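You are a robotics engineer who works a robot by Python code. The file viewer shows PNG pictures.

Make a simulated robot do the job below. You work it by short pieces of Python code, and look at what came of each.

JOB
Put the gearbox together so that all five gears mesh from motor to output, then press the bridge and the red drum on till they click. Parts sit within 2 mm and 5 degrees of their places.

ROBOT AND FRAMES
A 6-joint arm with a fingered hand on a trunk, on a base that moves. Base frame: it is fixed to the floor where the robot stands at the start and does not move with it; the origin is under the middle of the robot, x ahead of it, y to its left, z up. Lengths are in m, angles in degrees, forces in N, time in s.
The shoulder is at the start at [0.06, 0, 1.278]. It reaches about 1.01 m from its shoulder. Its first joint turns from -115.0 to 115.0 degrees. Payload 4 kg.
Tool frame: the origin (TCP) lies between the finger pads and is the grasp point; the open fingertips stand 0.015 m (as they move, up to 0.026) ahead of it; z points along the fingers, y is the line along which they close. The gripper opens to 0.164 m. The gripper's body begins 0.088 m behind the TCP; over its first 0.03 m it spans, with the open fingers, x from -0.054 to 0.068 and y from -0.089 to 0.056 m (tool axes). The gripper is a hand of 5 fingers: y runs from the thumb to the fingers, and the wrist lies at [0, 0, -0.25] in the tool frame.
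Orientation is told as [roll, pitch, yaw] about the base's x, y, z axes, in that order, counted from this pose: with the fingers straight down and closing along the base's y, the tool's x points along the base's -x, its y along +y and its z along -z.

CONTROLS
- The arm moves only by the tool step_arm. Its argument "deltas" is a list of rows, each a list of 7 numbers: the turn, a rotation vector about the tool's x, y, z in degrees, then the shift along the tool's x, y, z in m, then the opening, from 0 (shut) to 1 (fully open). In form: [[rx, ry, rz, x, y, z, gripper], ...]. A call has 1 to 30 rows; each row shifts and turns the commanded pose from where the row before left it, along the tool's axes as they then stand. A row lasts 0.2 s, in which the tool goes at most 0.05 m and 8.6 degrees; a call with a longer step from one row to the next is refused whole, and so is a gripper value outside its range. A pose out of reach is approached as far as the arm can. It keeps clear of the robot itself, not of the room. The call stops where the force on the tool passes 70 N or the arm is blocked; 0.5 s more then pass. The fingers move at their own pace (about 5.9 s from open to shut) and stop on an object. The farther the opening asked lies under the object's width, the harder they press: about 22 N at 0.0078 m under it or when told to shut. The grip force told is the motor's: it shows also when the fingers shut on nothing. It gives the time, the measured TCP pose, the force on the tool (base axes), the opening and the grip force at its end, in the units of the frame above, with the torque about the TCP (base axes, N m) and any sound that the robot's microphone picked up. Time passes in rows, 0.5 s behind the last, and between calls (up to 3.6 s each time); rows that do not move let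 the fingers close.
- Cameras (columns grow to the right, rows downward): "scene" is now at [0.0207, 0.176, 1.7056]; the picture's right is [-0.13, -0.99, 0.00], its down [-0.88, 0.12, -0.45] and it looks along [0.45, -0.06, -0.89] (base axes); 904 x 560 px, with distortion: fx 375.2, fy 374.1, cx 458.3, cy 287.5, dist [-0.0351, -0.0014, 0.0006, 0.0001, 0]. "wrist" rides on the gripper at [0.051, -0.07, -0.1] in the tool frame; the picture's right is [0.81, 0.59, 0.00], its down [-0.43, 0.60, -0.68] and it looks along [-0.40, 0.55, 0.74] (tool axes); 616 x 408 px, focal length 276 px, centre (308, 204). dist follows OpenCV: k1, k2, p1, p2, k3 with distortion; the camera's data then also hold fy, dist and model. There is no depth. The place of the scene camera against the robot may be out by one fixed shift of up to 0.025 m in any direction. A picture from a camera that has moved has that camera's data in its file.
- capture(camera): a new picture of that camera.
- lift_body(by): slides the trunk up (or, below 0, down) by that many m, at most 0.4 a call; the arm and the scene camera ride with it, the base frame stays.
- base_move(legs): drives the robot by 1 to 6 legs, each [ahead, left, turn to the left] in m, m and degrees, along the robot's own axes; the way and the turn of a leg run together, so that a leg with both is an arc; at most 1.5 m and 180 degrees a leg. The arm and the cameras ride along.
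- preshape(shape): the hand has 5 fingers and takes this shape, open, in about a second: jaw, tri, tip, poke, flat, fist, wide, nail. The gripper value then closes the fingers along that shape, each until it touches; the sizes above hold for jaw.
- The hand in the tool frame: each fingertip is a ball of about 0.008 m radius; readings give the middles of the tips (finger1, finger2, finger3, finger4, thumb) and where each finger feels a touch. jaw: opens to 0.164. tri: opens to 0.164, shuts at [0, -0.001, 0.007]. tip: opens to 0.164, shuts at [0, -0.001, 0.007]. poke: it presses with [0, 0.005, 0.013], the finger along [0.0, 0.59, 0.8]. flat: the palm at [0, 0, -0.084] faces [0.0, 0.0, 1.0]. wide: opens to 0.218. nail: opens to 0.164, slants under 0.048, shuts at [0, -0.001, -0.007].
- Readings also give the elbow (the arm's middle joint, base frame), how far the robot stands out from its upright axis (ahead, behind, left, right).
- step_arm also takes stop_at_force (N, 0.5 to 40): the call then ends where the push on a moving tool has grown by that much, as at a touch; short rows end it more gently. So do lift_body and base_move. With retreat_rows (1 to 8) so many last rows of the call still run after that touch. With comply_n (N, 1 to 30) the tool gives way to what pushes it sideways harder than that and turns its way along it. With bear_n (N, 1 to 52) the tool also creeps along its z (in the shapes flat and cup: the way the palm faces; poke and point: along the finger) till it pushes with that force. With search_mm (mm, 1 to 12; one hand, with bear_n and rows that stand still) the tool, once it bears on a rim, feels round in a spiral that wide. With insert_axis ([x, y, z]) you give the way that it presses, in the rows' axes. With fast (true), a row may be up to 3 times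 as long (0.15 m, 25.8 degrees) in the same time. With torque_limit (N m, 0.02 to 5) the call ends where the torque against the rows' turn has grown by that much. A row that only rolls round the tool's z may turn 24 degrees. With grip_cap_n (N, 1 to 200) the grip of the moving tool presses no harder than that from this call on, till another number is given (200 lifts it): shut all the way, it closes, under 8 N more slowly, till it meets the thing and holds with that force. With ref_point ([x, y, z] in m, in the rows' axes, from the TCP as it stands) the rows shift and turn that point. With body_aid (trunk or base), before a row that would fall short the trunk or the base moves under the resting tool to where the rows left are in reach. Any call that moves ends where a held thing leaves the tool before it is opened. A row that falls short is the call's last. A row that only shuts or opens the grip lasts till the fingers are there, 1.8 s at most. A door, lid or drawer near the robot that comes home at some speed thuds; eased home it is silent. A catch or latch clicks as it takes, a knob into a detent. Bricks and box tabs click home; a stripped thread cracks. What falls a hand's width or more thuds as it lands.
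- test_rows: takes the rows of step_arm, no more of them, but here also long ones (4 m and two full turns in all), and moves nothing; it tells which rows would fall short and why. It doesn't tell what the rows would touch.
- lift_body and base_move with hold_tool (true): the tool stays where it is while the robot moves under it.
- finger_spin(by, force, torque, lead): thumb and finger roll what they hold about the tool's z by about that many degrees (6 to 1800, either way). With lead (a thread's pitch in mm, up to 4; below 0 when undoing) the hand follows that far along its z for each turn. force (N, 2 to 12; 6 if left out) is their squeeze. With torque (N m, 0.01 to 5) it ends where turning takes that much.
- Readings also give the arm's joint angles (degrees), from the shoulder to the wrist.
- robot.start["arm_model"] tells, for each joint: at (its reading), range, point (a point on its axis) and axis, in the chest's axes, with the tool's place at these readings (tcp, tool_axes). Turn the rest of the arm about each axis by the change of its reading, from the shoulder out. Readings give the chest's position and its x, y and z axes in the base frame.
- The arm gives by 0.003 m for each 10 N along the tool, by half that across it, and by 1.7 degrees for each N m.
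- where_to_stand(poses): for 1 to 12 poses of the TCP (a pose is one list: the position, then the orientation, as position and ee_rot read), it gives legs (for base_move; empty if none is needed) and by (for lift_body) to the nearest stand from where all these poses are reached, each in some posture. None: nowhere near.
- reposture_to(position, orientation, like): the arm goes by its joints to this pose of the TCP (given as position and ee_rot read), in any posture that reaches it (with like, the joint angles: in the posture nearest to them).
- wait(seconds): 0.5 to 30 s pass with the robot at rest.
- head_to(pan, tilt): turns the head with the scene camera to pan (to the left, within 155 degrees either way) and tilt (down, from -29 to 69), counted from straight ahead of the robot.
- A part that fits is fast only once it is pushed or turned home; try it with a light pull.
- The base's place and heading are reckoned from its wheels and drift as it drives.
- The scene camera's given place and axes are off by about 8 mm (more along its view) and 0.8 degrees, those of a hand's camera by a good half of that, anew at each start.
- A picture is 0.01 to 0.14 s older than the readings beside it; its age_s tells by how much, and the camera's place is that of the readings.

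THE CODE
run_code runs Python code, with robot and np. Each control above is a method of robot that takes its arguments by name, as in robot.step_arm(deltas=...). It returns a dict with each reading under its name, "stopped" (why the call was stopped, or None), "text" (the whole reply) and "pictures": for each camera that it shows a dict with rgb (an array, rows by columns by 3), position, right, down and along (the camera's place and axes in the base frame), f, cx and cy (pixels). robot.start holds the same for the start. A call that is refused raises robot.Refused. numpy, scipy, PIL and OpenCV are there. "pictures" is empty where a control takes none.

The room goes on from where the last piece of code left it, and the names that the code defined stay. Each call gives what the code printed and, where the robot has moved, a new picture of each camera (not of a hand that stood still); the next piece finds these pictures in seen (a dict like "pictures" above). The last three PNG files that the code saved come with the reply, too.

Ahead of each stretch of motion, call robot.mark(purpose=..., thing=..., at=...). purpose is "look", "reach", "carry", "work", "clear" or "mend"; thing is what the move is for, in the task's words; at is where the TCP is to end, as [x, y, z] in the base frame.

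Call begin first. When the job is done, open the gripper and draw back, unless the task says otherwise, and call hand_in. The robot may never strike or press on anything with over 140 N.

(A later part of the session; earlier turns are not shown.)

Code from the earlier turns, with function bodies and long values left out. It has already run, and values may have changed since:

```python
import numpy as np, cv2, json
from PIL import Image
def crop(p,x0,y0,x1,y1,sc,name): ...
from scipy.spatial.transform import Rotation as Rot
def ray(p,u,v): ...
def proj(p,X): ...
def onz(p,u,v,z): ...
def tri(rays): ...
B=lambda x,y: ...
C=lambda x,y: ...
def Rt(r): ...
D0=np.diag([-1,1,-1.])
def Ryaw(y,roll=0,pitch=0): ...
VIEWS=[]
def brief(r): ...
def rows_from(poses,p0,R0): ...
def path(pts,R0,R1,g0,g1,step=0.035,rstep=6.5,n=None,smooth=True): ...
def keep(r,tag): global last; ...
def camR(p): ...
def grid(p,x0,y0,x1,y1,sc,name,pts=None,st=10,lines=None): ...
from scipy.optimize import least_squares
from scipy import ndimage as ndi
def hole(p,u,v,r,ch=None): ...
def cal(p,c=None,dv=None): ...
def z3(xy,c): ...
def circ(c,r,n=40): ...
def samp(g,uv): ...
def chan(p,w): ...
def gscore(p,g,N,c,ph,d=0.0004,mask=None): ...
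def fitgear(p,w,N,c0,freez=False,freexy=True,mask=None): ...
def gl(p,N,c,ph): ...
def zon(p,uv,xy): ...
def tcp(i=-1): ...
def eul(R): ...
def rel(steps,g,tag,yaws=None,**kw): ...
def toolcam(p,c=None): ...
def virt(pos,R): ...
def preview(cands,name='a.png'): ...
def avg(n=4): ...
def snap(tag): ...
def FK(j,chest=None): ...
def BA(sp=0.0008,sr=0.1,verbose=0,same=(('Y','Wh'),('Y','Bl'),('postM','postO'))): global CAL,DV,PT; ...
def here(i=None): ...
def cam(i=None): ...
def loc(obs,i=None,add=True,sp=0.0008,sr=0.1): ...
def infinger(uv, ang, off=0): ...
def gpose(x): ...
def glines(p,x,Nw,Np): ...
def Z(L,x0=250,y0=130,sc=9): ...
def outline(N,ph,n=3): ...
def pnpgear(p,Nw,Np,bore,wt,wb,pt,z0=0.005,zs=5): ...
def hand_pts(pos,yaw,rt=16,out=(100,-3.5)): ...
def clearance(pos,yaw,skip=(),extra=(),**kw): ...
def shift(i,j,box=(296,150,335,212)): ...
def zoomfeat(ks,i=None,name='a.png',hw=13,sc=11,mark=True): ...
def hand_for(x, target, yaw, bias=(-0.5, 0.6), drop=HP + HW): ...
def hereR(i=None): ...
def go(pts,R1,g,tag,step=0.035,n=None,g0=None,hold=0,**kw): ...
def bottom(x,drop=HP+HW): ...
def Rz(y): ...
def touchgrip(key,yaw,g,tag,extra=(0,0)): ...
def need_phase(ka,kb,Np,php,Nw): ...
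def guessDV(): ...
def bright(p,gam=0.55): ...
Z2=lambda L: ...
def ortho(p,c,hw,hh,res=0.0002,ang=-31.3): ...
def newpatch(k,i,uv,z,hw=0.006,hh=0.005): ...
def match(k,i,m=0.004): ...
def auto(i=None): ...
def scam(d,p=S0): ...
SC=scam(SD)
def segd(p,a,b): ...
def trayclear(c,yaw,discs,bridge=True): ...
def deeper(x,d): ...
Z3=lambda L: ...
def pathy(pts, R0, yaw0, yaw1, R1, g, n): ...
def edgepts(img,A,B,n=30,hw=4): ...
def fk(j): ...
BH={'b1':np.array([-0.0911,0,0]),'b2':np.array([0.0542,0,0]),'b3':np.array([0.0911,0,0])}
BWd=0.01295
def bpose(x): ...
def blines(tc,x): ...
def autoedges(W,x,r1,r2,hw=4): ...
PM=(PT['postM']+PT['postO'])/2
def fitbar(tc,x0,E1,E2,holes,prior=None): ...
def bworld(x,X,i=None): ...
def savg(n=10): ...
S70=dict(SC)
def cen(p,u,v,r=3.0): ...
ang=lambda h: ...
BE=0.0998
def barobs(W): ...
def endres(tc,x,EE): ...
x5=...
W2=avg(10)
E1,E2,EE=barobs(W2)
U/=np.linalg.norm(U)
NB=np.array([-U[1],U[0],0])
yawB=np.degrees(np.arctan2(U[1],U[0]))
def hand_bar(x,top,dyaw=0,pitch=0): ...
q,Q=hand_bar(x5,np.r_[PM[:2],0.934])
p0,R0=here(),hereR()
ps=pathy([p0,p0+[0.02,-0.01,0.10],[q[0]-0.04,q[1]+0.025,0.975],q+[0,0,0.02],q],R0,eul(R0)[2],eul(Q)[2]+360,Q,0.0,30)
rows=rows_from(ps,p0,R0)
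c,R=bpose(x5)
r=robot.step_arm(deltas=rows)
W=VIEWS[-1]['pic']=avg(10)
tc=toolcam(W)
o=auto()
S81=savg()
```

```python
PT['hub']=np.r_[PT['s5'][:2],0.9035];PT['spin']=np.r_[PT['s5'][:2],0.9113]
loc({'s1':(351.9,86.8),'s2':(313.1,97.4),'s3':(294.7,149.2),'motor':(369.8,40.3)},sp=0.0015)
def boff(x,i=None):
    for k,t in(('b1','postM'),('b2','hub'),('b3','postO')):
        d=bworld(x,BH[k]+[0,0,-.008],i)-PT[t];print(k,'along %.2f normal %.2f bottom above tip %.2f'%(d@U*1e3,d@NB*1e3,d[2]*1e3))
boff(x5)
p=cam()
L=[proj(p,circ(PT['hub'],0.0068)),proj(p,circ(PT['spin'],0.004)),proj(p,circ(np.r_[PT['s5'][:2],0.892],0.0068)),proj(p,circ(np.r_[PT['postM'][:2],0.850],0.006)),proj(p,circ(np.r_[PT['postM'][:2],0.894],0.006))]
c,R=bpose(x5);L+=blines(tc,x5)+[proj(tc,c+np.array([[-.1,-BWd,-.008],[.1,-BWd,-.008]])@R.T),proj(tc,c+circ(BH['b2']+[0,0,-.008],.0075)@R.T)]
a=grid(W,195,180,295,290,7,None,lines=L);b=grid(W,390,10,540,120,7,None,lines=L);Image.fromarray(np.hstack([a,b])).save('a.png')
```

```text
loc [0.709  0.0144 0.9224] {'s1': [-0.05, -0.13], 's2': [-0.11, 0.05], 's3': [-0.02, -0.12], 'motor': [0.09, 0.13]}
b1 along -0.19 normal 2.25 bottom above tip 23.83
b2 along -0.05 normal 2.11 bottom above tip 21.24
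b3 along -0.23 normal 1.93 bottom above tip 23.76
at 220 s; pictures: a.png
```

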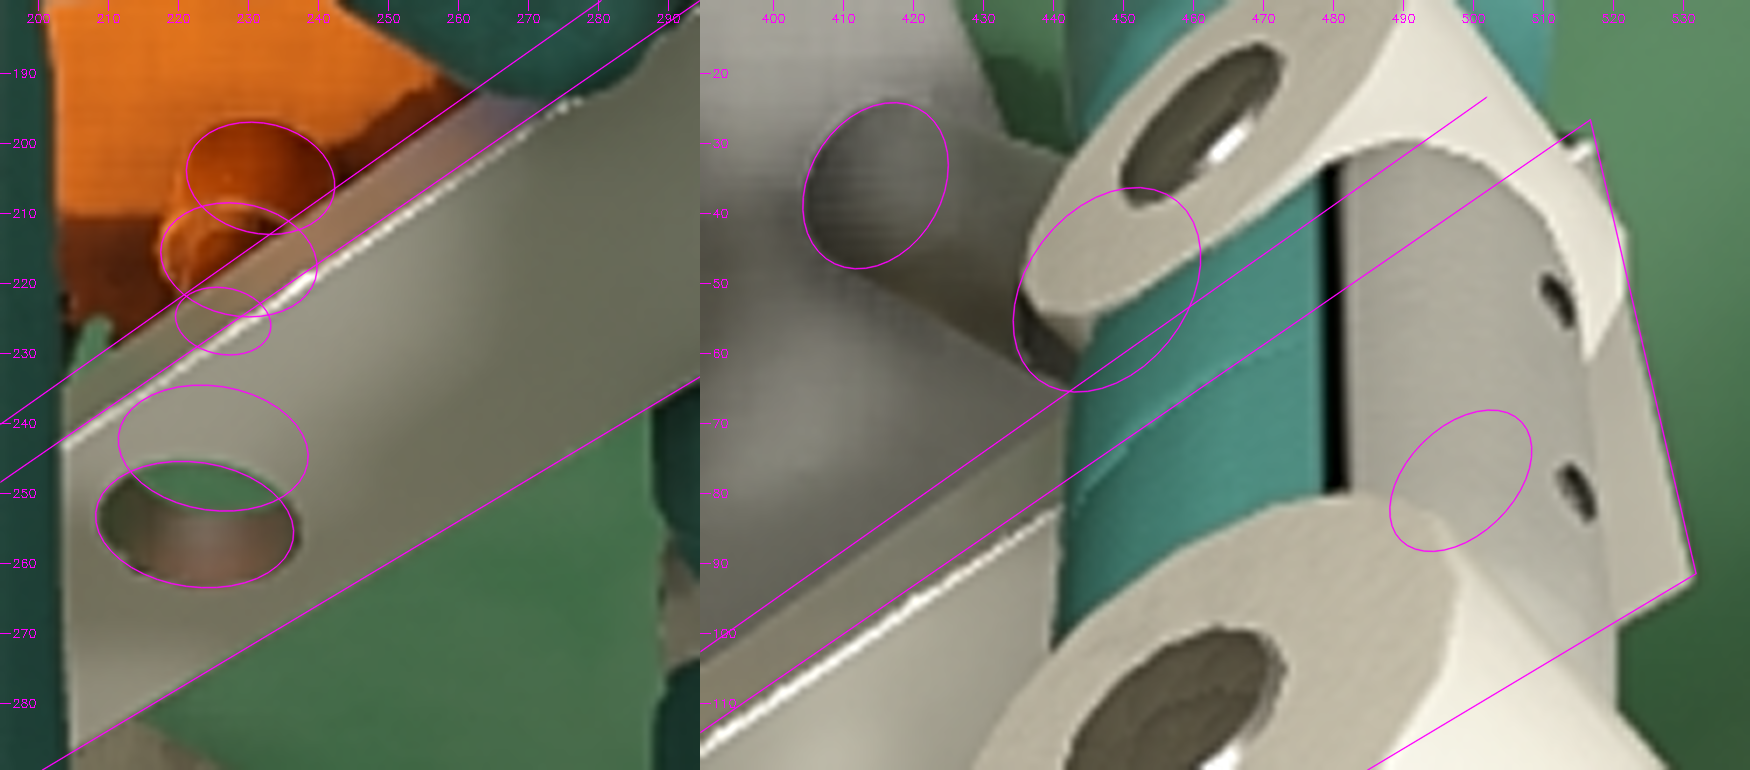

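```python
q,Q=hand_bar(x5,np.r_[PM[:2],0.9035+0.0025+0.008]);print(q,eul(Q))
h=here()
r=go([np.r_[q[:2],h[2]-0.004],q],Q,0.0,'lowerBr',n=8,stop_at_force=2.5)
W=VIEWS[-1]['pic']=avg(10);guessDV();tc=toolcam(W)
zoomfeat(['s1','s2','s3','motor'])
S82=savg();grid(S82,450,170,520,250,11,'c.png')
a=grid(W,195,180,295,290,7,None);b=grid(W,390,10,540,120,7,None);Image.fromarray(np.hstack([a,b])).save('b.png')
```

```text
[0.7081 0.0126 0.9036] [ -0.6696   4.5968 -33.378 ]
{'stopped': None, 'time': 221.6, 'position': [0.709, 0.0136, 0.9045], 'ee_rot': [-0.7, 4.8, -33.0], 'ft_force': [0.1, 0.1, -0.1], 'ft_torque': [0.02, 0.02, 0.01], 'finger_gap': 0.0264, 'finger_force': 5.7, 'shape': 'nail', 'fingertips': [[0.0909, -0.03, 0.0047], [0.0112, 0.0163, -0.0068], [-0.0111, 0.0158, -0.0079], [-0.0927, -0.03, 0.0046], [-0.0006, -0.0222, -0.0077]], 'touch': [None, [0.0113, 0.0098, -0.0073], [-0.0111, 0.0099, -0.0075], None, [0.0004, -0.0157, -0.0085]], 'joint angles': [-0.3, 64.6, 0.0, 66.8, 2.5, 52.9, -58.4], "joints allow a turn about the tool's z of": [230.0, -110.0], 'chest position': [0.0022, 0.0015, 1.2774]}
view 82 tcp [0.708  0.0128 0.9046] [ -0.7505   4.74   -33.0103]
s1 pred 359.13 98.64 origin 346 85
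s2 pred 317.05 110.63 origin 304 97
s3 pred 296.51 165.66 origin 283 152
motor pred 379.57 48.88 origin 366 35
at 222 s; pictures: scene, wrist, a.png, c.png, b.png
```

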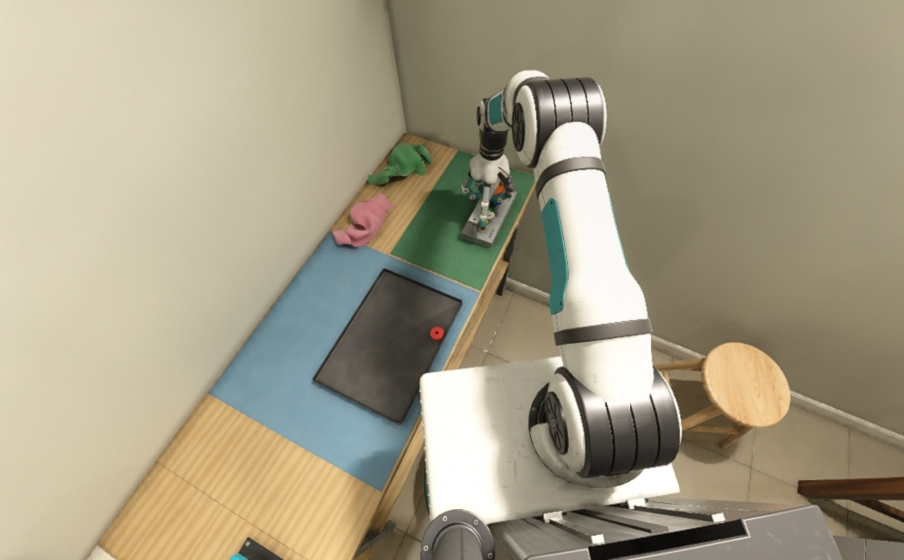

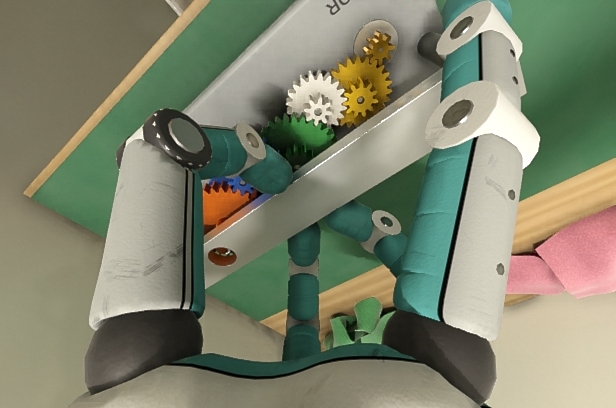

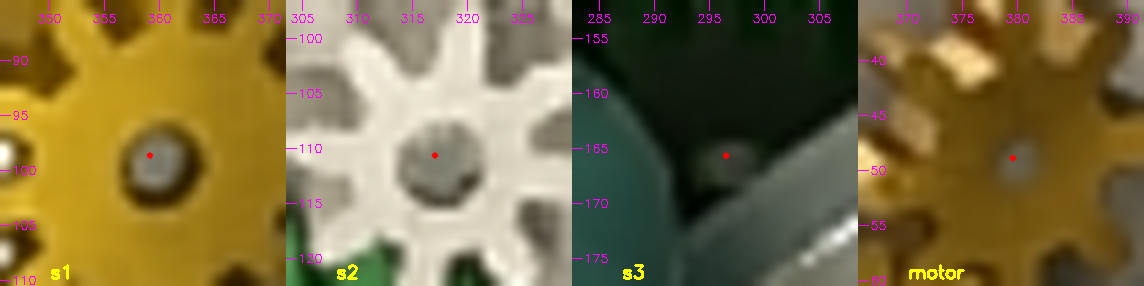

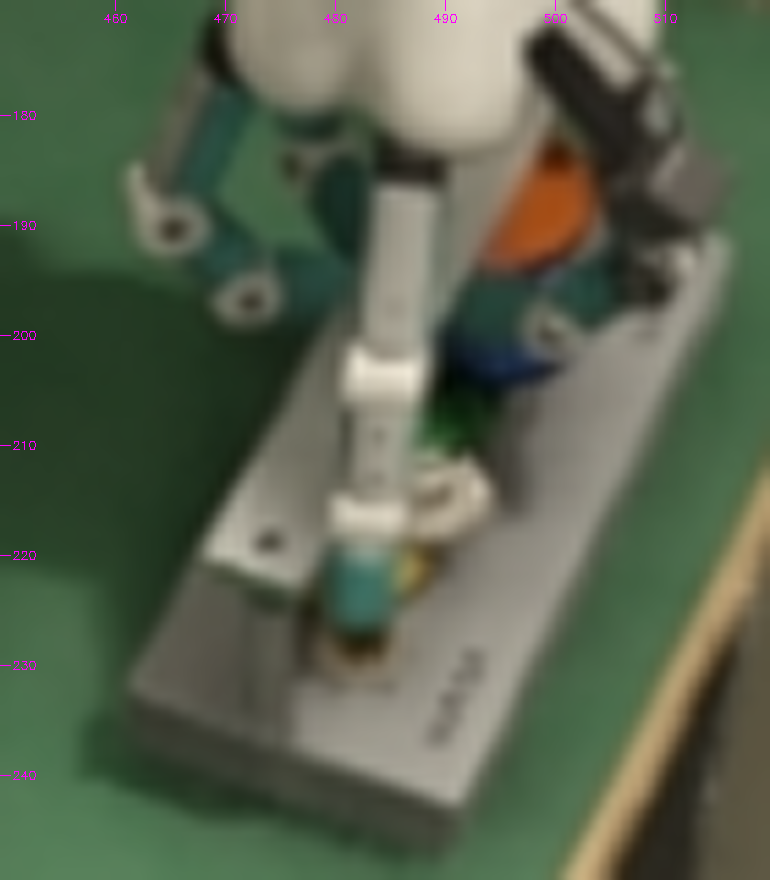

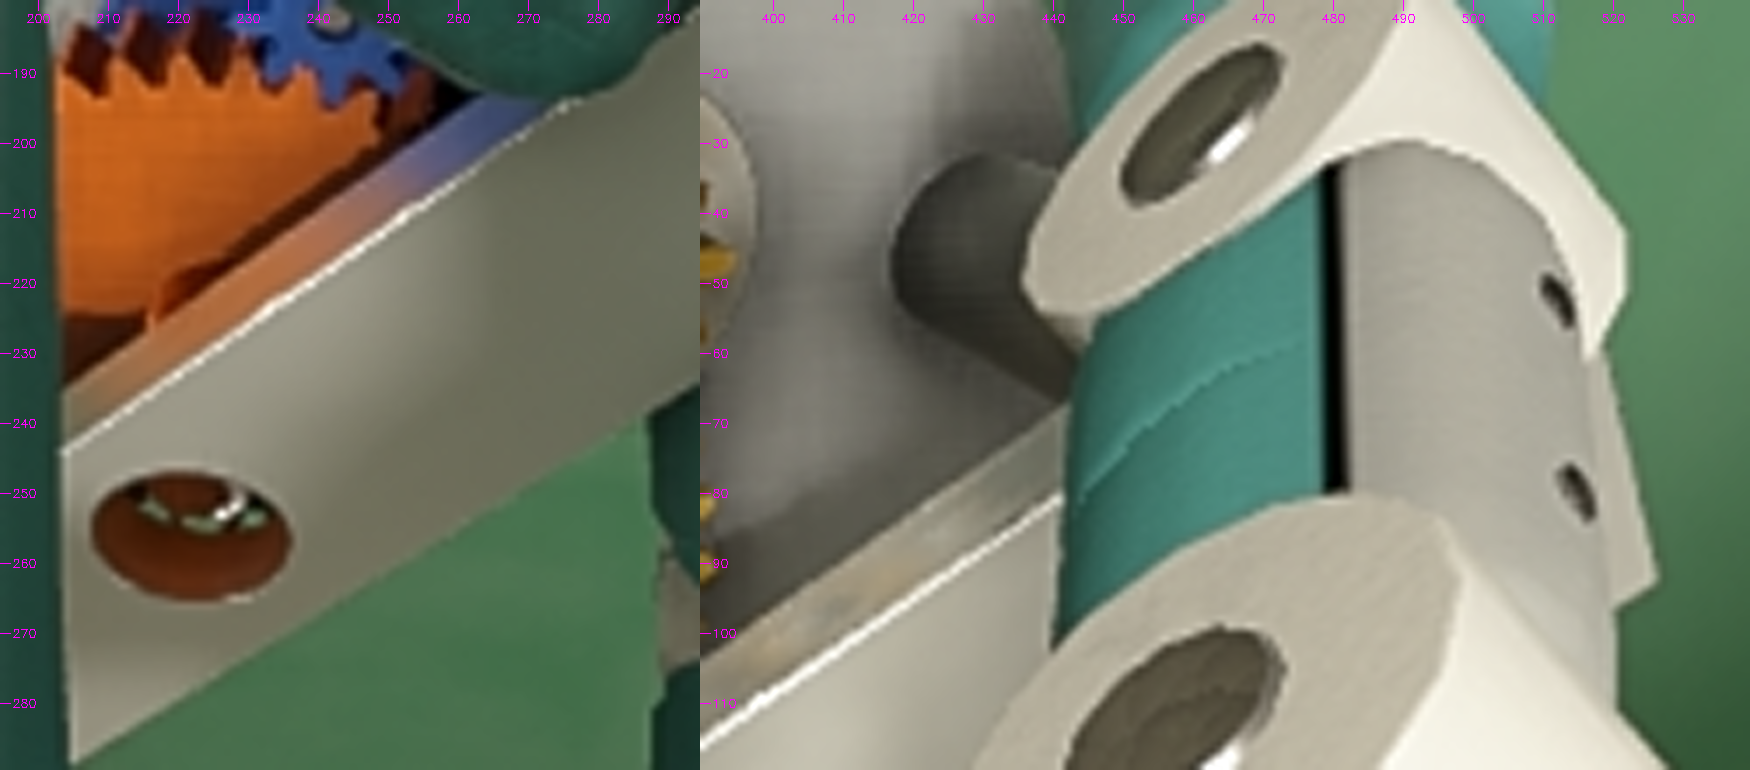

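```python
loc({'s1':(359.9,99.4),'s2':(317.5,111.3),'s3':(296.8,166.6),'motor':(380.0,49.3)},sp=0.0015)
def ridge(img,A,B,n=20,hw=3):
    g=img.astype(float).mean(2);A=np.array(A,float);B=np.array(B,float);t=(B-A)/np.linalg.norm(B-A);m=np.array([-t[1],t[0]]);out=[];s=np.linspace(-hw,hw,8*hw+1)
    for f in np.linspace(0,1,n):
        c=A+(B-A)*f;pr=np.mean([ndi.map_coordinates(g,[(c+k*t)[1]+s*m[1],(c+k*t)[0]+s*m[0]],order=1) for k in(-1.5,-.5,.5,1.5)],0)
        w=np.clip(pr-(pr.max()+max(pr[0],pr[-1]))/2,0,None)+1e-9;out.append(c+m*(w@s)/w.sum())
    return np.array(out)
def refit(W,x,b2,corner,sp=0.0004):
    tc=toolcam(W);BH['cE']=np.array([-BE,BWd,0]);xp=x.copy()
    pri=lambda y:list((y[:3]-xp[:3])/sp)+[(y[3]-xp[3])/1.0]
    x=fitbar(tc,x,None,None,{'b2':b2,'cE':corner},prior=pri)
    c,R=bpose(x);seg=lambda s:proj(tc,c+np.array([[-.09,s*BWd,0],[.09,s*BWd,0]])@R.T)
    at=lambda AB,u:AB[0]+(AB[1]-AB[0])*(u-AB[0][0])/(AB[1][0]-AB[0][0])
    A=seg(-1);B=seg(1)
    E1=np.vstack([ridge(W['rgb'],at(A,207),at(A,255),8),ridge(W['rgb'],at(A,310),at(A,435),20)])+[-0.35,-0.5]
    im=W['rgb'][...,[0,0,2]];E2=np.vstack([edgepts(im,at(B,210),at(B,283),12,3),edgepts(im,at(B,360),at(B,420),10,3)])
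    return fitbar(tc,x,E1,E2,{'b2':b2,'cE':corner},prior=pri)
x81=refit(VIEWS[81]['pic'],x5,(222.8,254.5),(531.5,92.6));boff(x81,81)
x82=refit(W,x5,(221.8,256.1),(526.3,92.3));boff(x82)
# scene check of the b1 hole, referenced to the motor and plate
def sshift(Sa,Sb,box=(455,228,500,252)):
    x0,y0,x1,y1=box;a=Sa['rgb'][y0:y1,x0:x1].astype(np.float32).mean(2);b=Sb['rgb'][y0:y1,x0:x1].astype(np.float32).mean(2)
    return cv2.findTransformECC(a,b,np.eye(2,3,dtype=np.float32),cv2.MOTION_TRANSLATION,(3,100,1e-6),None,1)[1][:,2]
for Sx,x,i,uv in((S81,x81,81,(473.7,214)),(S82,x82,82,(473.8,218.7))):
    print(cen(Sx,*uv,2.4),proj(SC,bworld(x,BH['b1'],i)),sshift(S70,Sx,(478,232,500,252)))
L=[proj(SC,circ(np.r_[PT['postM'][:2],z],r_)) for z,r_ in((0.85,.006),(.894,.006),(.901,.003))]
a=grid(S70,462,210,492,245,20,None,lines=L,st=5);b=grid(S70,462,210,492,245,20,None,st=5);c_=grid(S82,462,210,492,245,20,None,st=5,pts=proj(SC,bworld(x82,BH['b1'])))
Image.fromarray(np.hstack([a,b,c_])).save('c.png')
p=cam();L=[proj(p,circ(PT['spin'],0.004)),proj(p,circ(np.r_[PT['s5'][:2],0.892],0.0068)),proj(p,circ(np.r_[PT['postM'][:2],0.850],0.006))]
c,R=bpose(x82);L+=blines(tc,x82)+[proj(tc,c+np.array([[-.1,-BWd,-.008],[.1,-BWd,-.008]])@R.T)]
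a=grid(W,195,180,295,290,7,None,lines=L);b=grid(W,390,10,540,120,7,None,lines=L);Image.fromarray(np.hstack([a,b])).save('a.png')
```

```text
loc [0.7084 0.013  0.9038] {'s1': [-0.23, -0.11], 's2': [-0.03, 0.06], 's3': [0.06, -0.09], 'motor': [0.2, 0.1]}
bar [-0.46 -2.3  10.21] [ 0.53 -4.46  2.  ] rms 0.24 sd [0.4  0.12 0.15 0.99 0.41 0.31]
bar [-0.86 -2.2  10.32] [-0.46 -4.8   1.68] rms 0.33 sd [0.36 0.1  0.15 0.36 0.36 0.26]
b1 along -0.53 normal 2.94 bottom above tip 23.56
b2 along -0.40 normal 2.00 bottom above tip 21.44
b3 along -0.58 normal 1.62 bottom above tip 24.07
bar [-0.47 -2.23 10.08] [ 0.48 -6.08  1.48] rms 0.36 sd [0.4  0.12 0.15 1.   0.4  0.3 ]
bar [-0.95 -2.11 10.23] [-0.11 -6.54  1.11] rms 0.41 sd [0.41 0.11 0.16 0.37 0.4  0.27]
b1 along -0.05 normal 1.71 bottom above tip 2.46
b2 along 0.01 normal 0.53 bottom above tip 4.29
b3 along -0.18 normal 0.08 bottom above tip 7.93
[473.6882 214.1883] [[473.6212 214.7304]] [0.095  0.0648]
[473.9277 218.8034] [[473.9119 219.7979]] [0.0884 0.0882]
at 222 s; pictures: c.png, a.png
```

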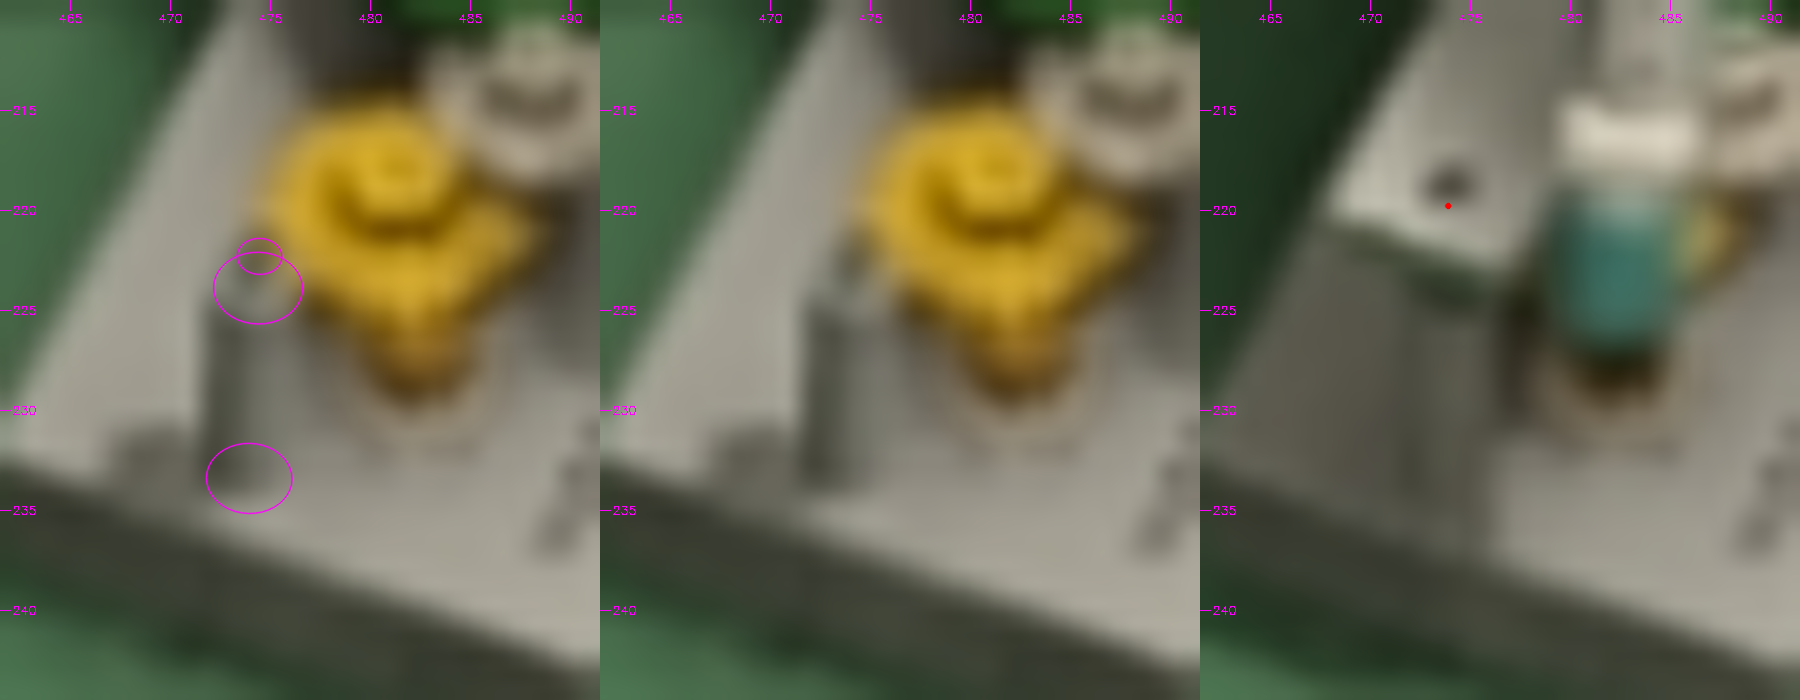

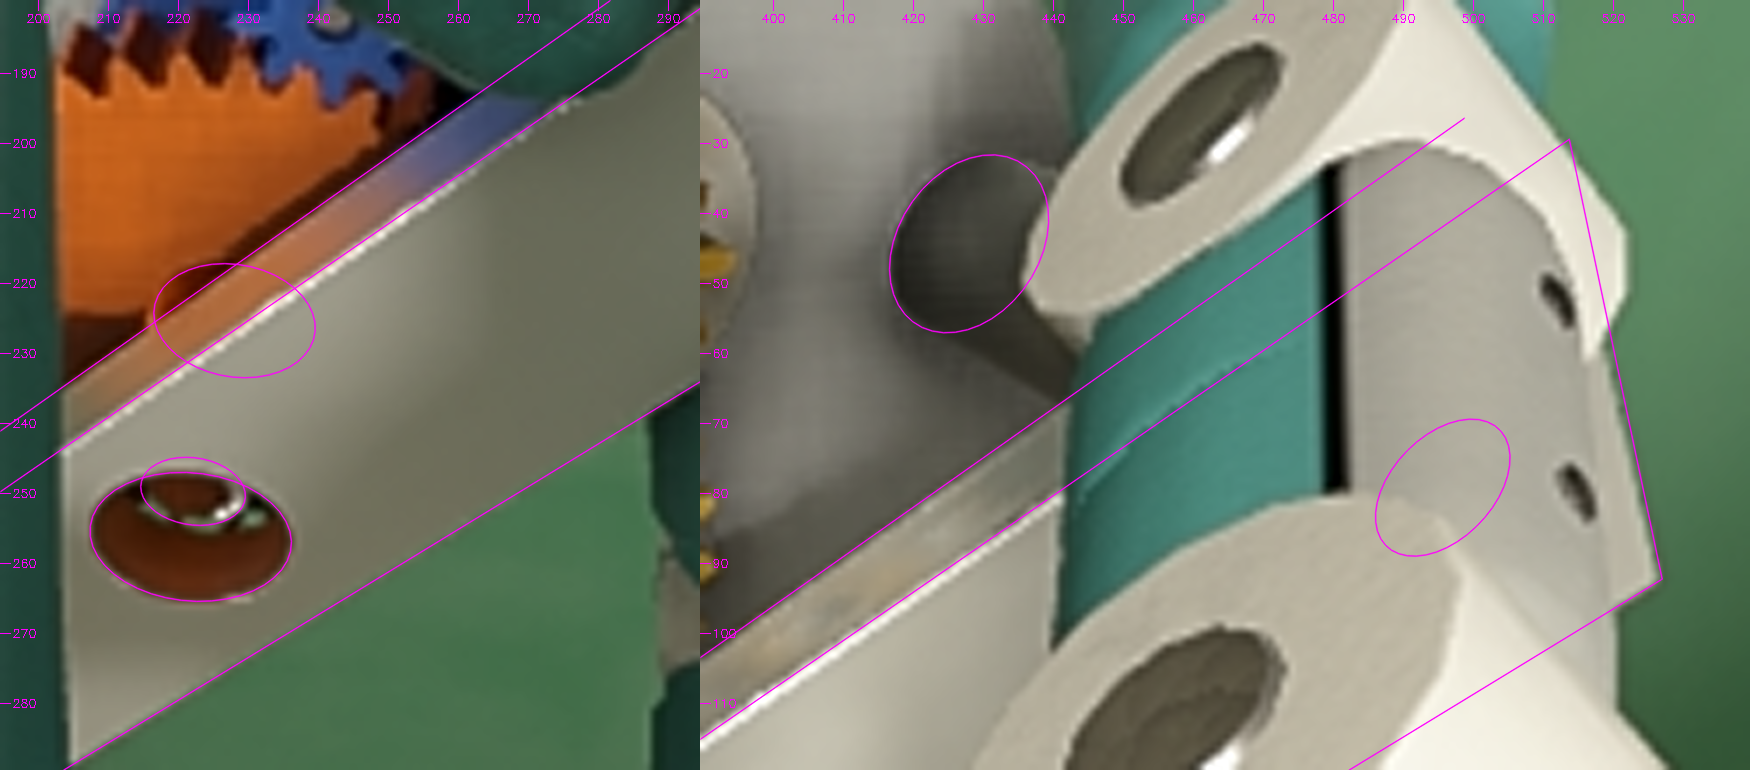

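```python
def ellc(im,u,v,a=14.3,b=9.1,ch=None):
    g=im.astype(float);pts=[]
    for th in np.radians(np.arange(0,360,10)):
        s=np.linspace(0.75,1.25,41);X=u+a*s*np.cos(th);Y=v+b*s*np.sin(th)+0.08*a*s*np.cos(th)
        pr=np.array([ndi.map_coordinates(g[...,k],[Y,X],order=1) for k in range(3)]).T
        d=np.linalg.norm(np.gradient(ndi.gaussian_filter1d(pr,2,axis=0),axis=0),axis=1);j=d.argmax();pts.append((X[j],Y[j]))
    return cv2.fitEllipse(np.float32(pts))
for i,uv in((80,(222.5,254.5)),(81,(222.8,254.5)),(82,(221.8,256.1))): print(i,ellc(VIEWS[i]['pic']['rgb'],*uv))
obsW={81:{'b2':ellc(VIEWS[81]['pic']['rgb'],222.8,254.5)[0],'cE':(531.5,92.6)},82:{'b2':ellc(W['rgb'],221.8,256.1)[0],'cE':(526.3,92.3)}}
obsS={81:np.array([473.688,214.188])-[.095,.065],82:np.array([473.928,218.803])-[.088,.088]}
def res(z):
    xs={81:z[:6],82:z[6:12]};sb=z[12:];out=[]
    for i,x in xs.items():
        c,R=bpose(x)
        for k,uv in obsW[i].items(): out+=list((proj(tc,c+R@BH[k])[0]-uv)/0.25)
        out+=list((proj(SC,bworld(x,BH['b1'],i))[0]+sb-obsS[i])/0.1)
    out+=list((z[:6]-x5)/[.0004,.0003,.0003,.5,.5,.25])+list((z[6:12]-z[:6])/[.0006,.0002,.0003,.5,2,1])+list((sb-[-.45,-.7])/[.15,.4])
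    return out
z=least_squares(res,np.r_[x81,x82,0,0],x_scale=[.001]*3+[1]*3+[.001]*3+[1]*5);print(z.x,np.round(z.fun,1));xb=z.x[6:12];sb=z.x[12:];boff(xb)
```

```text
80 ((222.7433624267578, 254.2611846923828), (17.70238494873047, 28.522754669189453), 98.91385650634766)
81 ((223.0536651611328, 254.4368133544922), (17.994434356689453, 29.136268615722656), 96.71361541748047)
82 ((221.60662841796875, 256.2437438964844), (18.20258140563965, 28.540729522705078), 97.71635437011719)
[-0.0005 -0.0023  0.0101  0.5691 -4.4465  2.0486 -0.0002 -0.0022  0.0102  0.4139 -5.8196  1.6585 -0.4174 -0.6307] [-0.6  0.2 -0.  -0.7 -1.2 -1.4  0.1 -0.   0.2  0.5  1.1  1.3  0.   0.9 -0.6 -0.   0.3  0.   0.5  0.1  0.1 -0.3 -0.7 -0.4  0.2  0.2]
b1 along 0.58 normal 0.83 bottom above tip 3.46
b2 along 0.70 normal 0.93 bottom above tip 3.48
b3 along 0.51 normal 0.81 bottom above tip 6.67
at 222 s; pictures: none, as the robot has not moved
```

```python
p0,R0=here(),hereR();s=-0.00045*U-0.00085*NB
rv=np.radians(1.0)*NB+np.radians(0.08)*np.array([0,0,1.]);piv=bworld(xb,[0,0,-.008])
ps=[]
for a,dz in zip([.45,.85,1]+[1]*14,np.cumsum([.0006]*17)):
    Rr=Rot.from_rotvec(rv*a).as_matrix();ps.append((piv+Rr@(p0-piv)+s*a-[0,0,dz],Rr@R0,0.0))
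r=robot.step_arm(deltas=rows_from(ps,p0,R0),stop_at_force=3);keep(r,'feedBr');brief(r);print(len(VIEWS)-1,tcp()[0],eul(tcp()[1]))
W=VIEWS[-1]['pic']=avg(10);guessDV()
zoomfeat(['s1','s2','s4','motor'])
S83=savg();grid(S83,450,170,520,250,11,'c.png')
L=blines(tc,xb)
a=grid(W,195,180,295,290,7,None);b=grid(W,390,10,540,120,7,None,lines=L);Image.fromarray(np.hstack([a,b])).save('b.png');boff(xb)
```

```text
{'stopped': None, 'time': 225.3, 'position': [0.7078, 0.0104, 0.8947], 'ee_rot': [-0.2, 5.4, -33.0], 'ft_force': [-0.3, -0.9, -1.7], 'ft_torque': [-0.03, -0.01, 0.03], 'finger_gap': 0.0254, 'finger_force': 6.1, 'shape': 'nail', 'fingertips': [[0.0909, -0.03, 0.0047], [0.0112, 0.0163, -0.0068], [-0.0106, 0.018, -0.007], [-0.0927, -0.03, 0.0046], [-0.0006, -0.0222, -0.0077]], 'touch': [None, [0.0108, 0.0098, -0.0068], [-0.0104, 0.0107, -0.0068], None, [-0.0001, -0.0161, -0.0075]], 'joint angles': [0.1, 66.0, 0.0, 65.8, 3.5, 53.0, -59.4], "joints allow a turn about the tool's z of": [230.0, -110.0], 'chest position': [0.0022, 0.0015, 1.2774]}
83 [0.707  0.0118 0.8953] [ -0.3336   5.5772 -32.9813]
s1 pred 364.76 107.56 origin 351 94
s2 pred 321.4 120.69 origin 308 107
s4 pred 243.21 194.58 origin 230 181
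motor pred 386.12 56.12 origin 373 43
b1 along 0.71 normal -1.37 bottom above tip -4.31
b2 along 0.84 normal -1.30 bottom above tip -6.06
b3 along 0.67 normal -1.43 bottom above tip -3.33
at 225 s; pictures: scene, wrist, a.png, c.png, b.png
```

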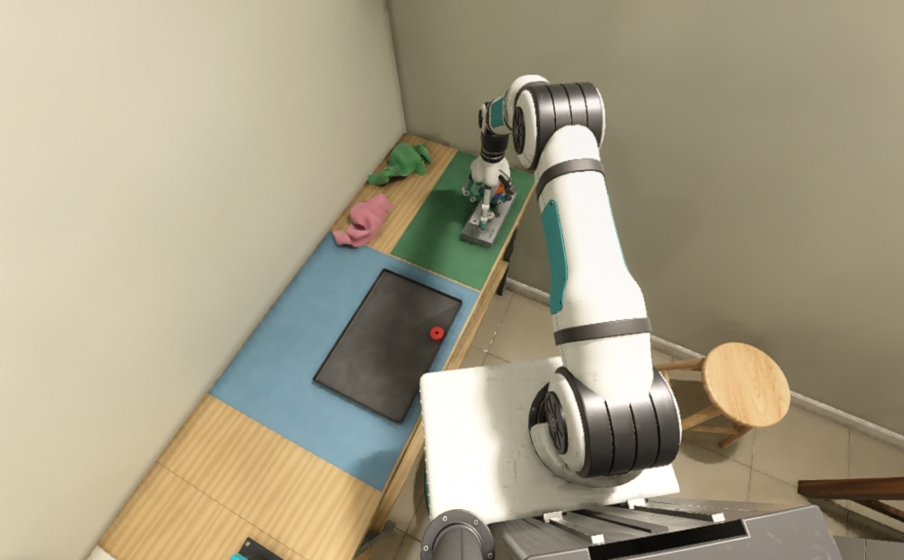

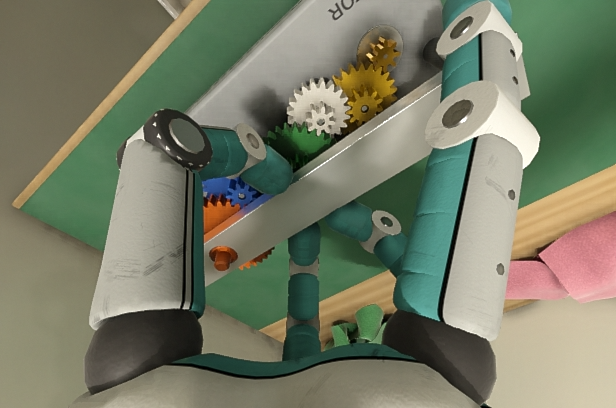

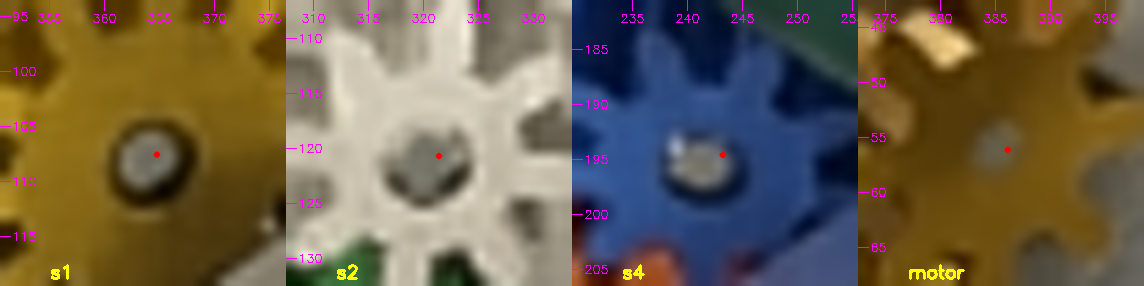

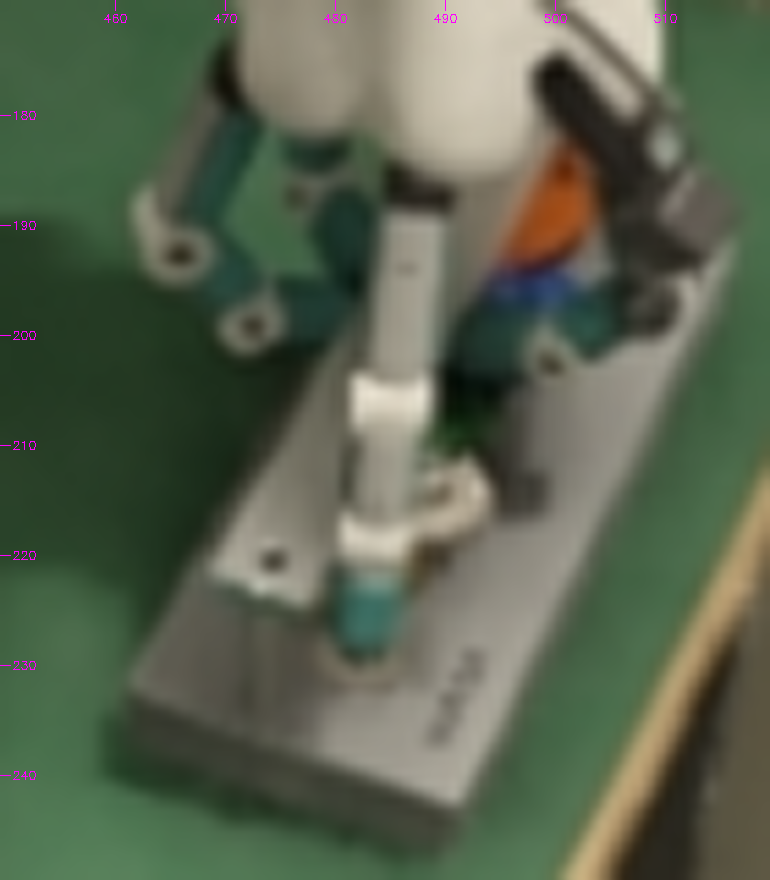

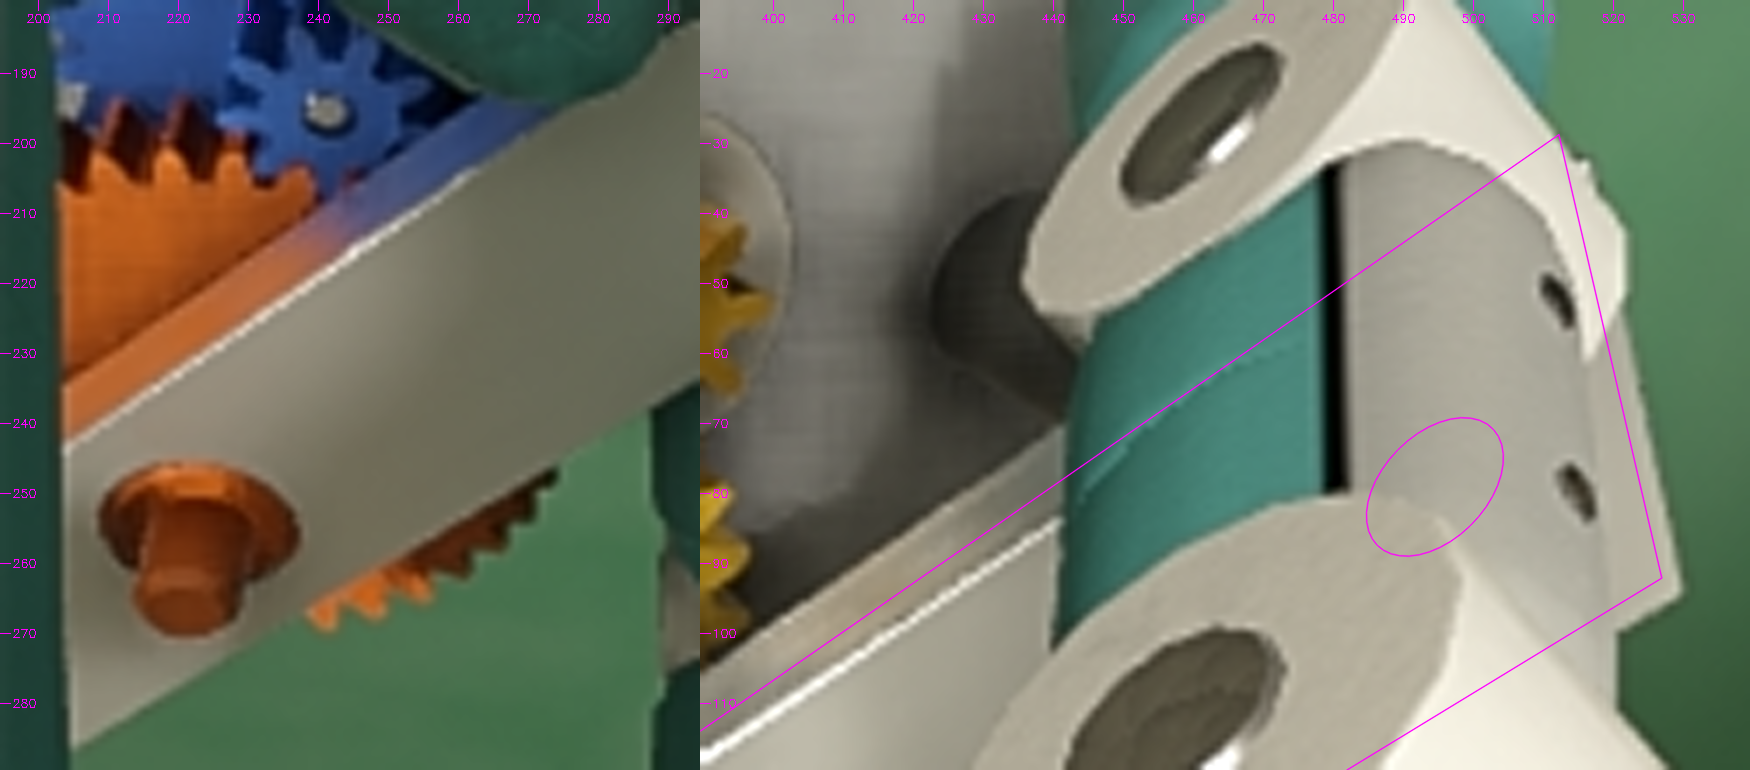

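```python
loc({'s1':(364.1,108.1),'s2':(320.3,121.3),'s4':(241.4,195.5),'motor':(385.1,55.8)},sp=0.0015)
x83=refit(W,xb,(222.9,254.6),(530.0,94.3));boff(x83)
print(cen(S83,474.3,220.5,2.4)-sshift(S70,S83,(478,232,500,252)),proj(SC,bworld(x83,BH['b1']))+sb)
print(r['text'])
```

```text
loc [0.7074 0.0118 0.8939] {'s1': [-0.22, -0.23], 's2': [-0.13, -0.17], 's4': [0.08, 0.08], 'motor': [0.23, 0.24]}
bar [-0.16 -1.87  9.92] [ 0.31 -4.53  1.81] rms 0.42 sd [0.4  0.12 0.15 1.   0.41 0.31]
bar [-0.63 -1.77 10.07] [-1.12 -4.92  1.42] rms 0.49 sd [0.38 0.1  0.15 0.37 0.38 0.28]
b1 along -0.28 normal -0.15 bottom above tip -3.96
b2 along -0.16 normal -0.57 bottom above tip -8.08
b3 along -0.34 normal -0.82 bottom above tip -5.95
[474.2243 220.4241] [[474.0614 220.8372]]
time: 225.3
position: [0.7078, 0.0104, 0.8947]
ee_rot: [-0.2, 5.4, -33.0]
ft_force: [-0.3, -0.9, -1.7]
ft_torque: [-0.03, -0.01, 0.03]
finger_gap: 0.0254
finger_force: 6.1
shape: nail
fingertips: [[0.0909, -0.03, 0.0047], [0.0112, 0.0163, -0.0068], [-0.0106, 0.018, -0.007], [-0.0927, -0.03, 0.0046], [-0.0006, -0.0222, -0.0077]]
touch: [-, [0.0108, 0.0098, -0.0068], [-0.0104, 0.0107, -0.0068], -, [-0.0001, -0.0161, -0.0075]]
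joint angles: [0.1, 66.0, 0.0, 65.8, 3.5, 53.0, -59.4]
elbow: [0.3989, -0.001, 1.3849]
joints allow a turn about the tool's z of: [230.0, -110.0]
trunk travel left (down, up): [-0.806, 0.184]
robot x, y, heading: [0.0, 0.0015, 0.1]
stands out: [0.783, 0.308, 0.308, 0.308]
chest position: [0.0022, 0.0015, 1.2774]
chest axes: [[1.0, 0.0, -0.0025], [0.0, 1.0, -0.0009], [0.0025, 0.0009, 1.0]]
head pan, tilt: [-7.6, 62.9]
at 225 s; pictures: none, as the robot has not moved
```

```python
r=rel([[0,0,-0.0005]]*10,0.0,'seatBr',stop_at_force=5)
print([l for l in r['text'].split('\n') if 'sound' in l or 'click' in l])
W=VIEWS[-1]['pic']=avg(10);guessDV()
zoomfeat(['s1','s2','s4','motor'])
S84=savg()
a=grid(W,195,180,295,290,7,None);b=grid(W,390,10,540,120,7,None,lines=blines(tc,x83));Image.fromarray(np.hstack([a,b])).save('b.png');boff(x83)
```

```text
{'stopped': None, 'time': 227.5, 'position': [0.7074, 0.01, 0.8913], 'ee_rot': [-0.2, 5.4, -33.0], 'ft_force': [-1.5, 0.3, 3.4], 'ft_torque': [0.02, -0.02, 0.01], 'finger_gap': 0.0262, 'finger_force': 6.4, 'shape': 'nail', 'fingertips': [[0.0909, -0.03, 0.0047], [0.0112, 0.0163, -0.0068], [-0.0107, 0.0166, -0.0079], [-0.0927, -0.03, 0.0046], [-0.0005, -0.0204, -0.008]], 'touch': [None, [0.0112, 0.0098, -0.0063], [-0.0106, 0.0106, -0.0084], None, [-0.0002, -0.0162, -0.0077]], 'joint angles': [0.1, 66.5, 0.0, 65.4, 3.5, 52.8, -59.4], "joints allow a turn about the tool's z of": [230.0, -110.0], 'chest position': [0.0033, 0.0009, 1.2779], 'heard': 'snap'}
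view 84 tcp [0.7072 0.0117 0.8907] [ -0.4308   5.4627 -33.0252]
[]
s1 pred 366.62 110.75 origin 353 97
s2 pred 322.34 124.3 origin 309 111
s4 pred 242.44 199.58 origin 229 186
motor pred 388.59 58.34 origin 375 45
b1 along 0.18 normal -1.05 bottom above tip -6.95
b2 along 0.31 normal -1.47 bottom above tip -10.90
b3 along 0.13 normal -1.72 bottom above tip -8.73
at 228 s; pictures: scene, wrist, a.png, b.png
```

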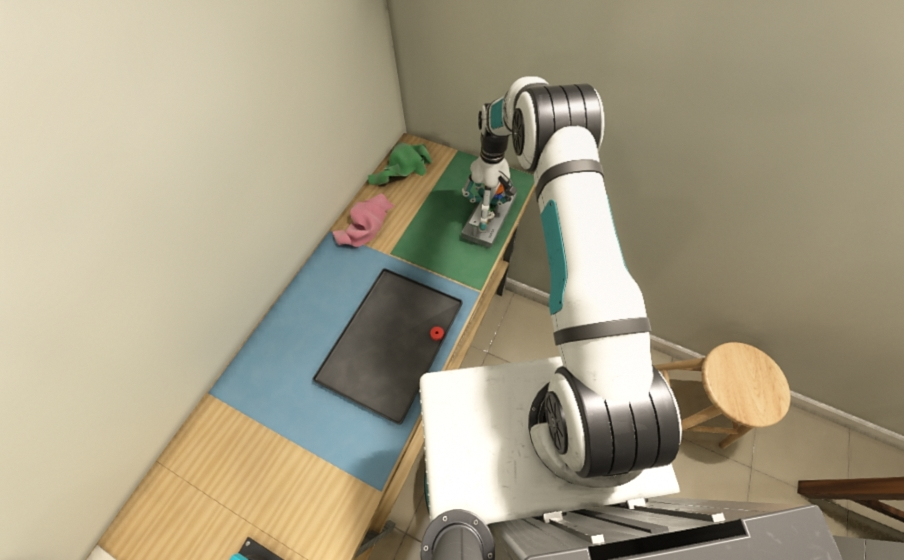

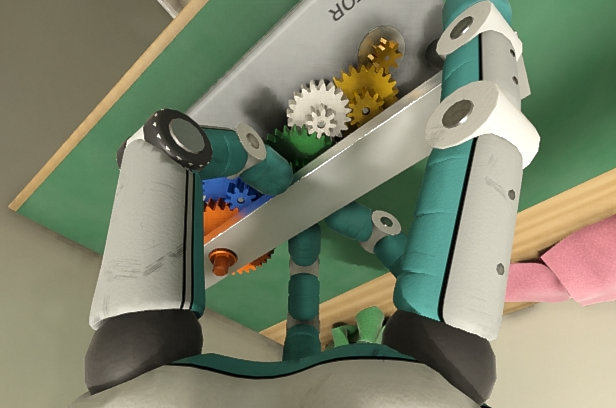

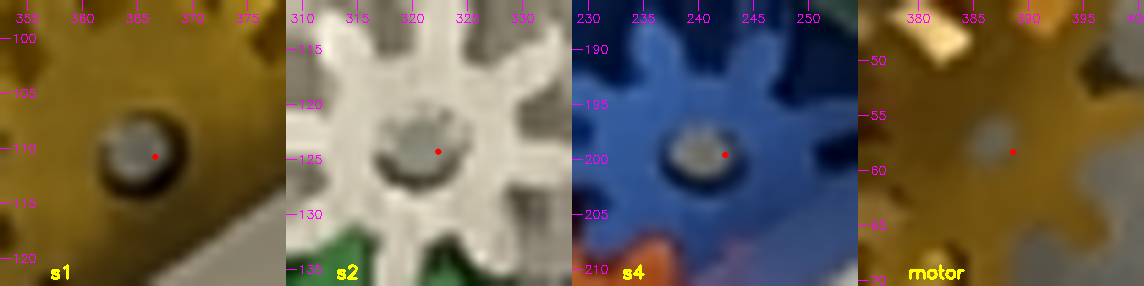

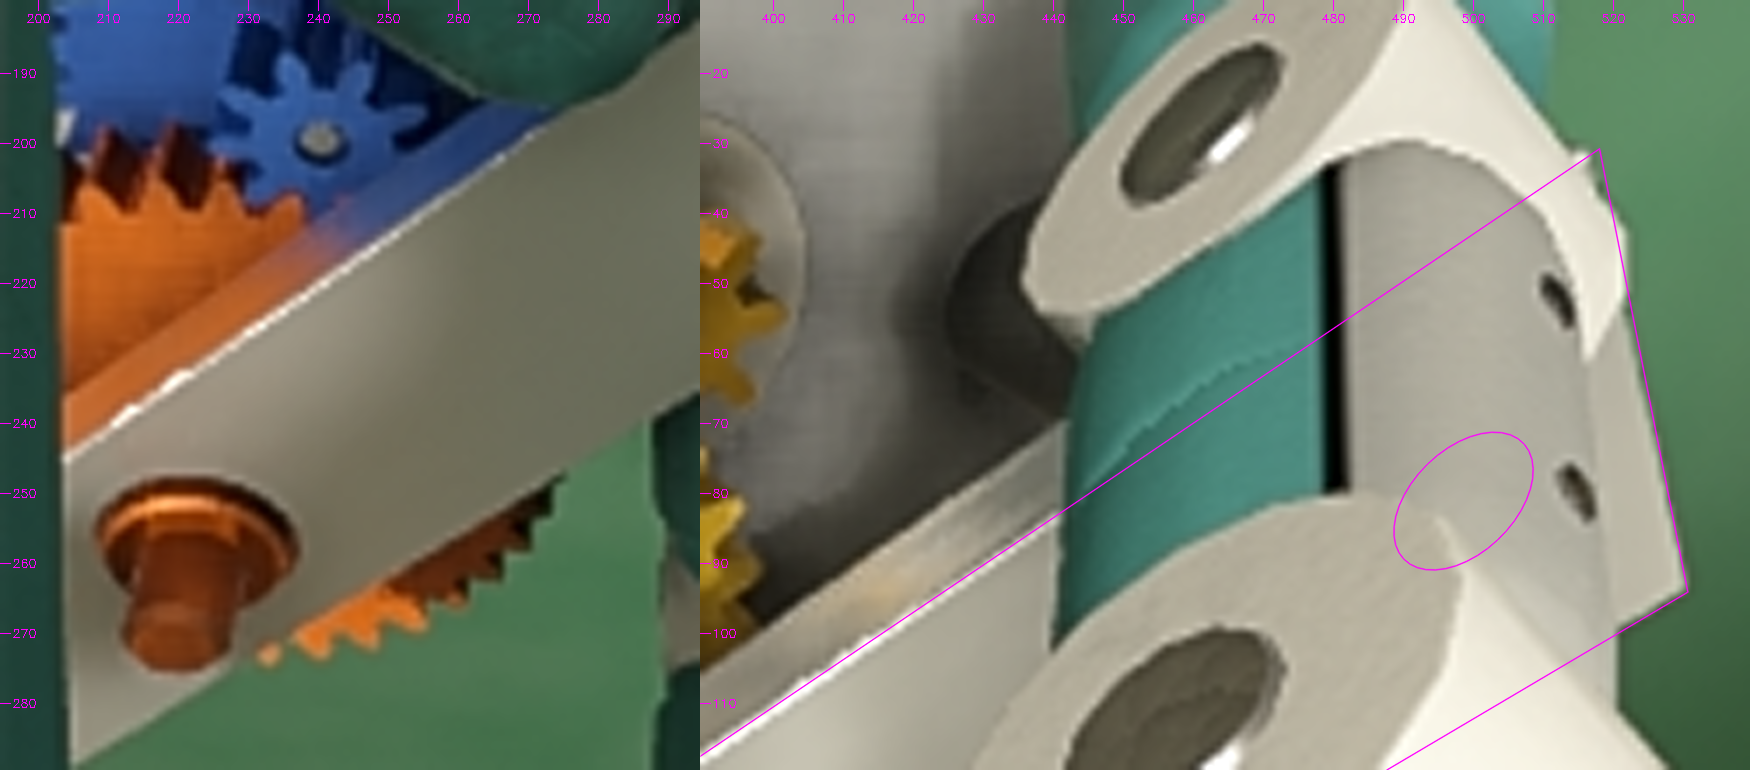

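```python
print(r['text'][-400:])
loc({'s1':(364.9,110.3),'s2':(320.5,123.8),'s4':(240.2,199.7),'motor':(386.7,57.4)},sp=0.0015)
x84=refit(W,x83,(222.5,256.9),(530.0,94.0),sp=0.0006);boff(x84)
print(cen(S84,474.3,221,2.4)-sshift(S70,S84,(478,232,500,252)),proj(SC,bworld(x84,BH['b1']))+sb)
p=cam()
print('corner z',zon(p,(530.0,94.0),PM-BE*U+BWd*NB),'hole z',zon(p,(222.5,256.9),PT['s5']))
# post shoulder height from an earlier view
p69=cam(69);print('shoulder',zon(p69,(236.7,209.8),PT['postO']),'tip',zon(p69,(235.2,218.6),PT['postO']))
```

```text
0, 65.4, 3.5, 52.8, -59.4]
elbow: [0.3989, -0.0, 1.3852]
joints allow a turn about the tool's z of: [230.0, -110.0]
trunk travel left (down, up): [-0.806, 0.184]
robot x, y, heading: [0.0, 0.0015, 0.1]
stands out: [0.783, 0.308, 0.308, 0.308]
chest position: [0.0033, 0.0009, 1.2779]
chest axes: [[1.0, 0.0, -0.002], [0.0, 1.0, -0.0009], [0.002, 0.0009, 1.0]]
head pan, tilt: [-7.6, 62.9]
heard: snap
loc [0.7073 0.0119 0.8906] {'s1': [-0.03, -0.07], 's2': [-0.18, 0.04], 's4': [-0.03, -0.17], 'motor': [0.12, 0.11]}
bar [-0.64 -1.82 10.96] [-1.01 -5.39  1.54] rms 0.53 sd [0.6  0.12 0.15 1.01 0.58 0.46]
bar [-0.85 -1.82 10.91] [-0.23 -5.65  1.43] rms 0.52 sd [0.36 0.09 0.13 0.36 0.36 0.26]
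b1 along -0.39 normal 0.05 bottom above tip -7.65
b2 along -0.25 normal -0.49 bottom above tip -9.77
b3 along -0.43 normal -0.77 bottom above tip -7.13
[474.2064 221.2766] [[473.9641 221.7277]]
corner z [0.6285 0.0733 0.9018] hole z [ 0.7532 -0.0179  0.9017]
shoulder [ 0.7849 -0.0371  0.8938] tip [ 0.7848 -0.0367  0.9001]
at 228 s; pictures: none, as the robot has not moved
```

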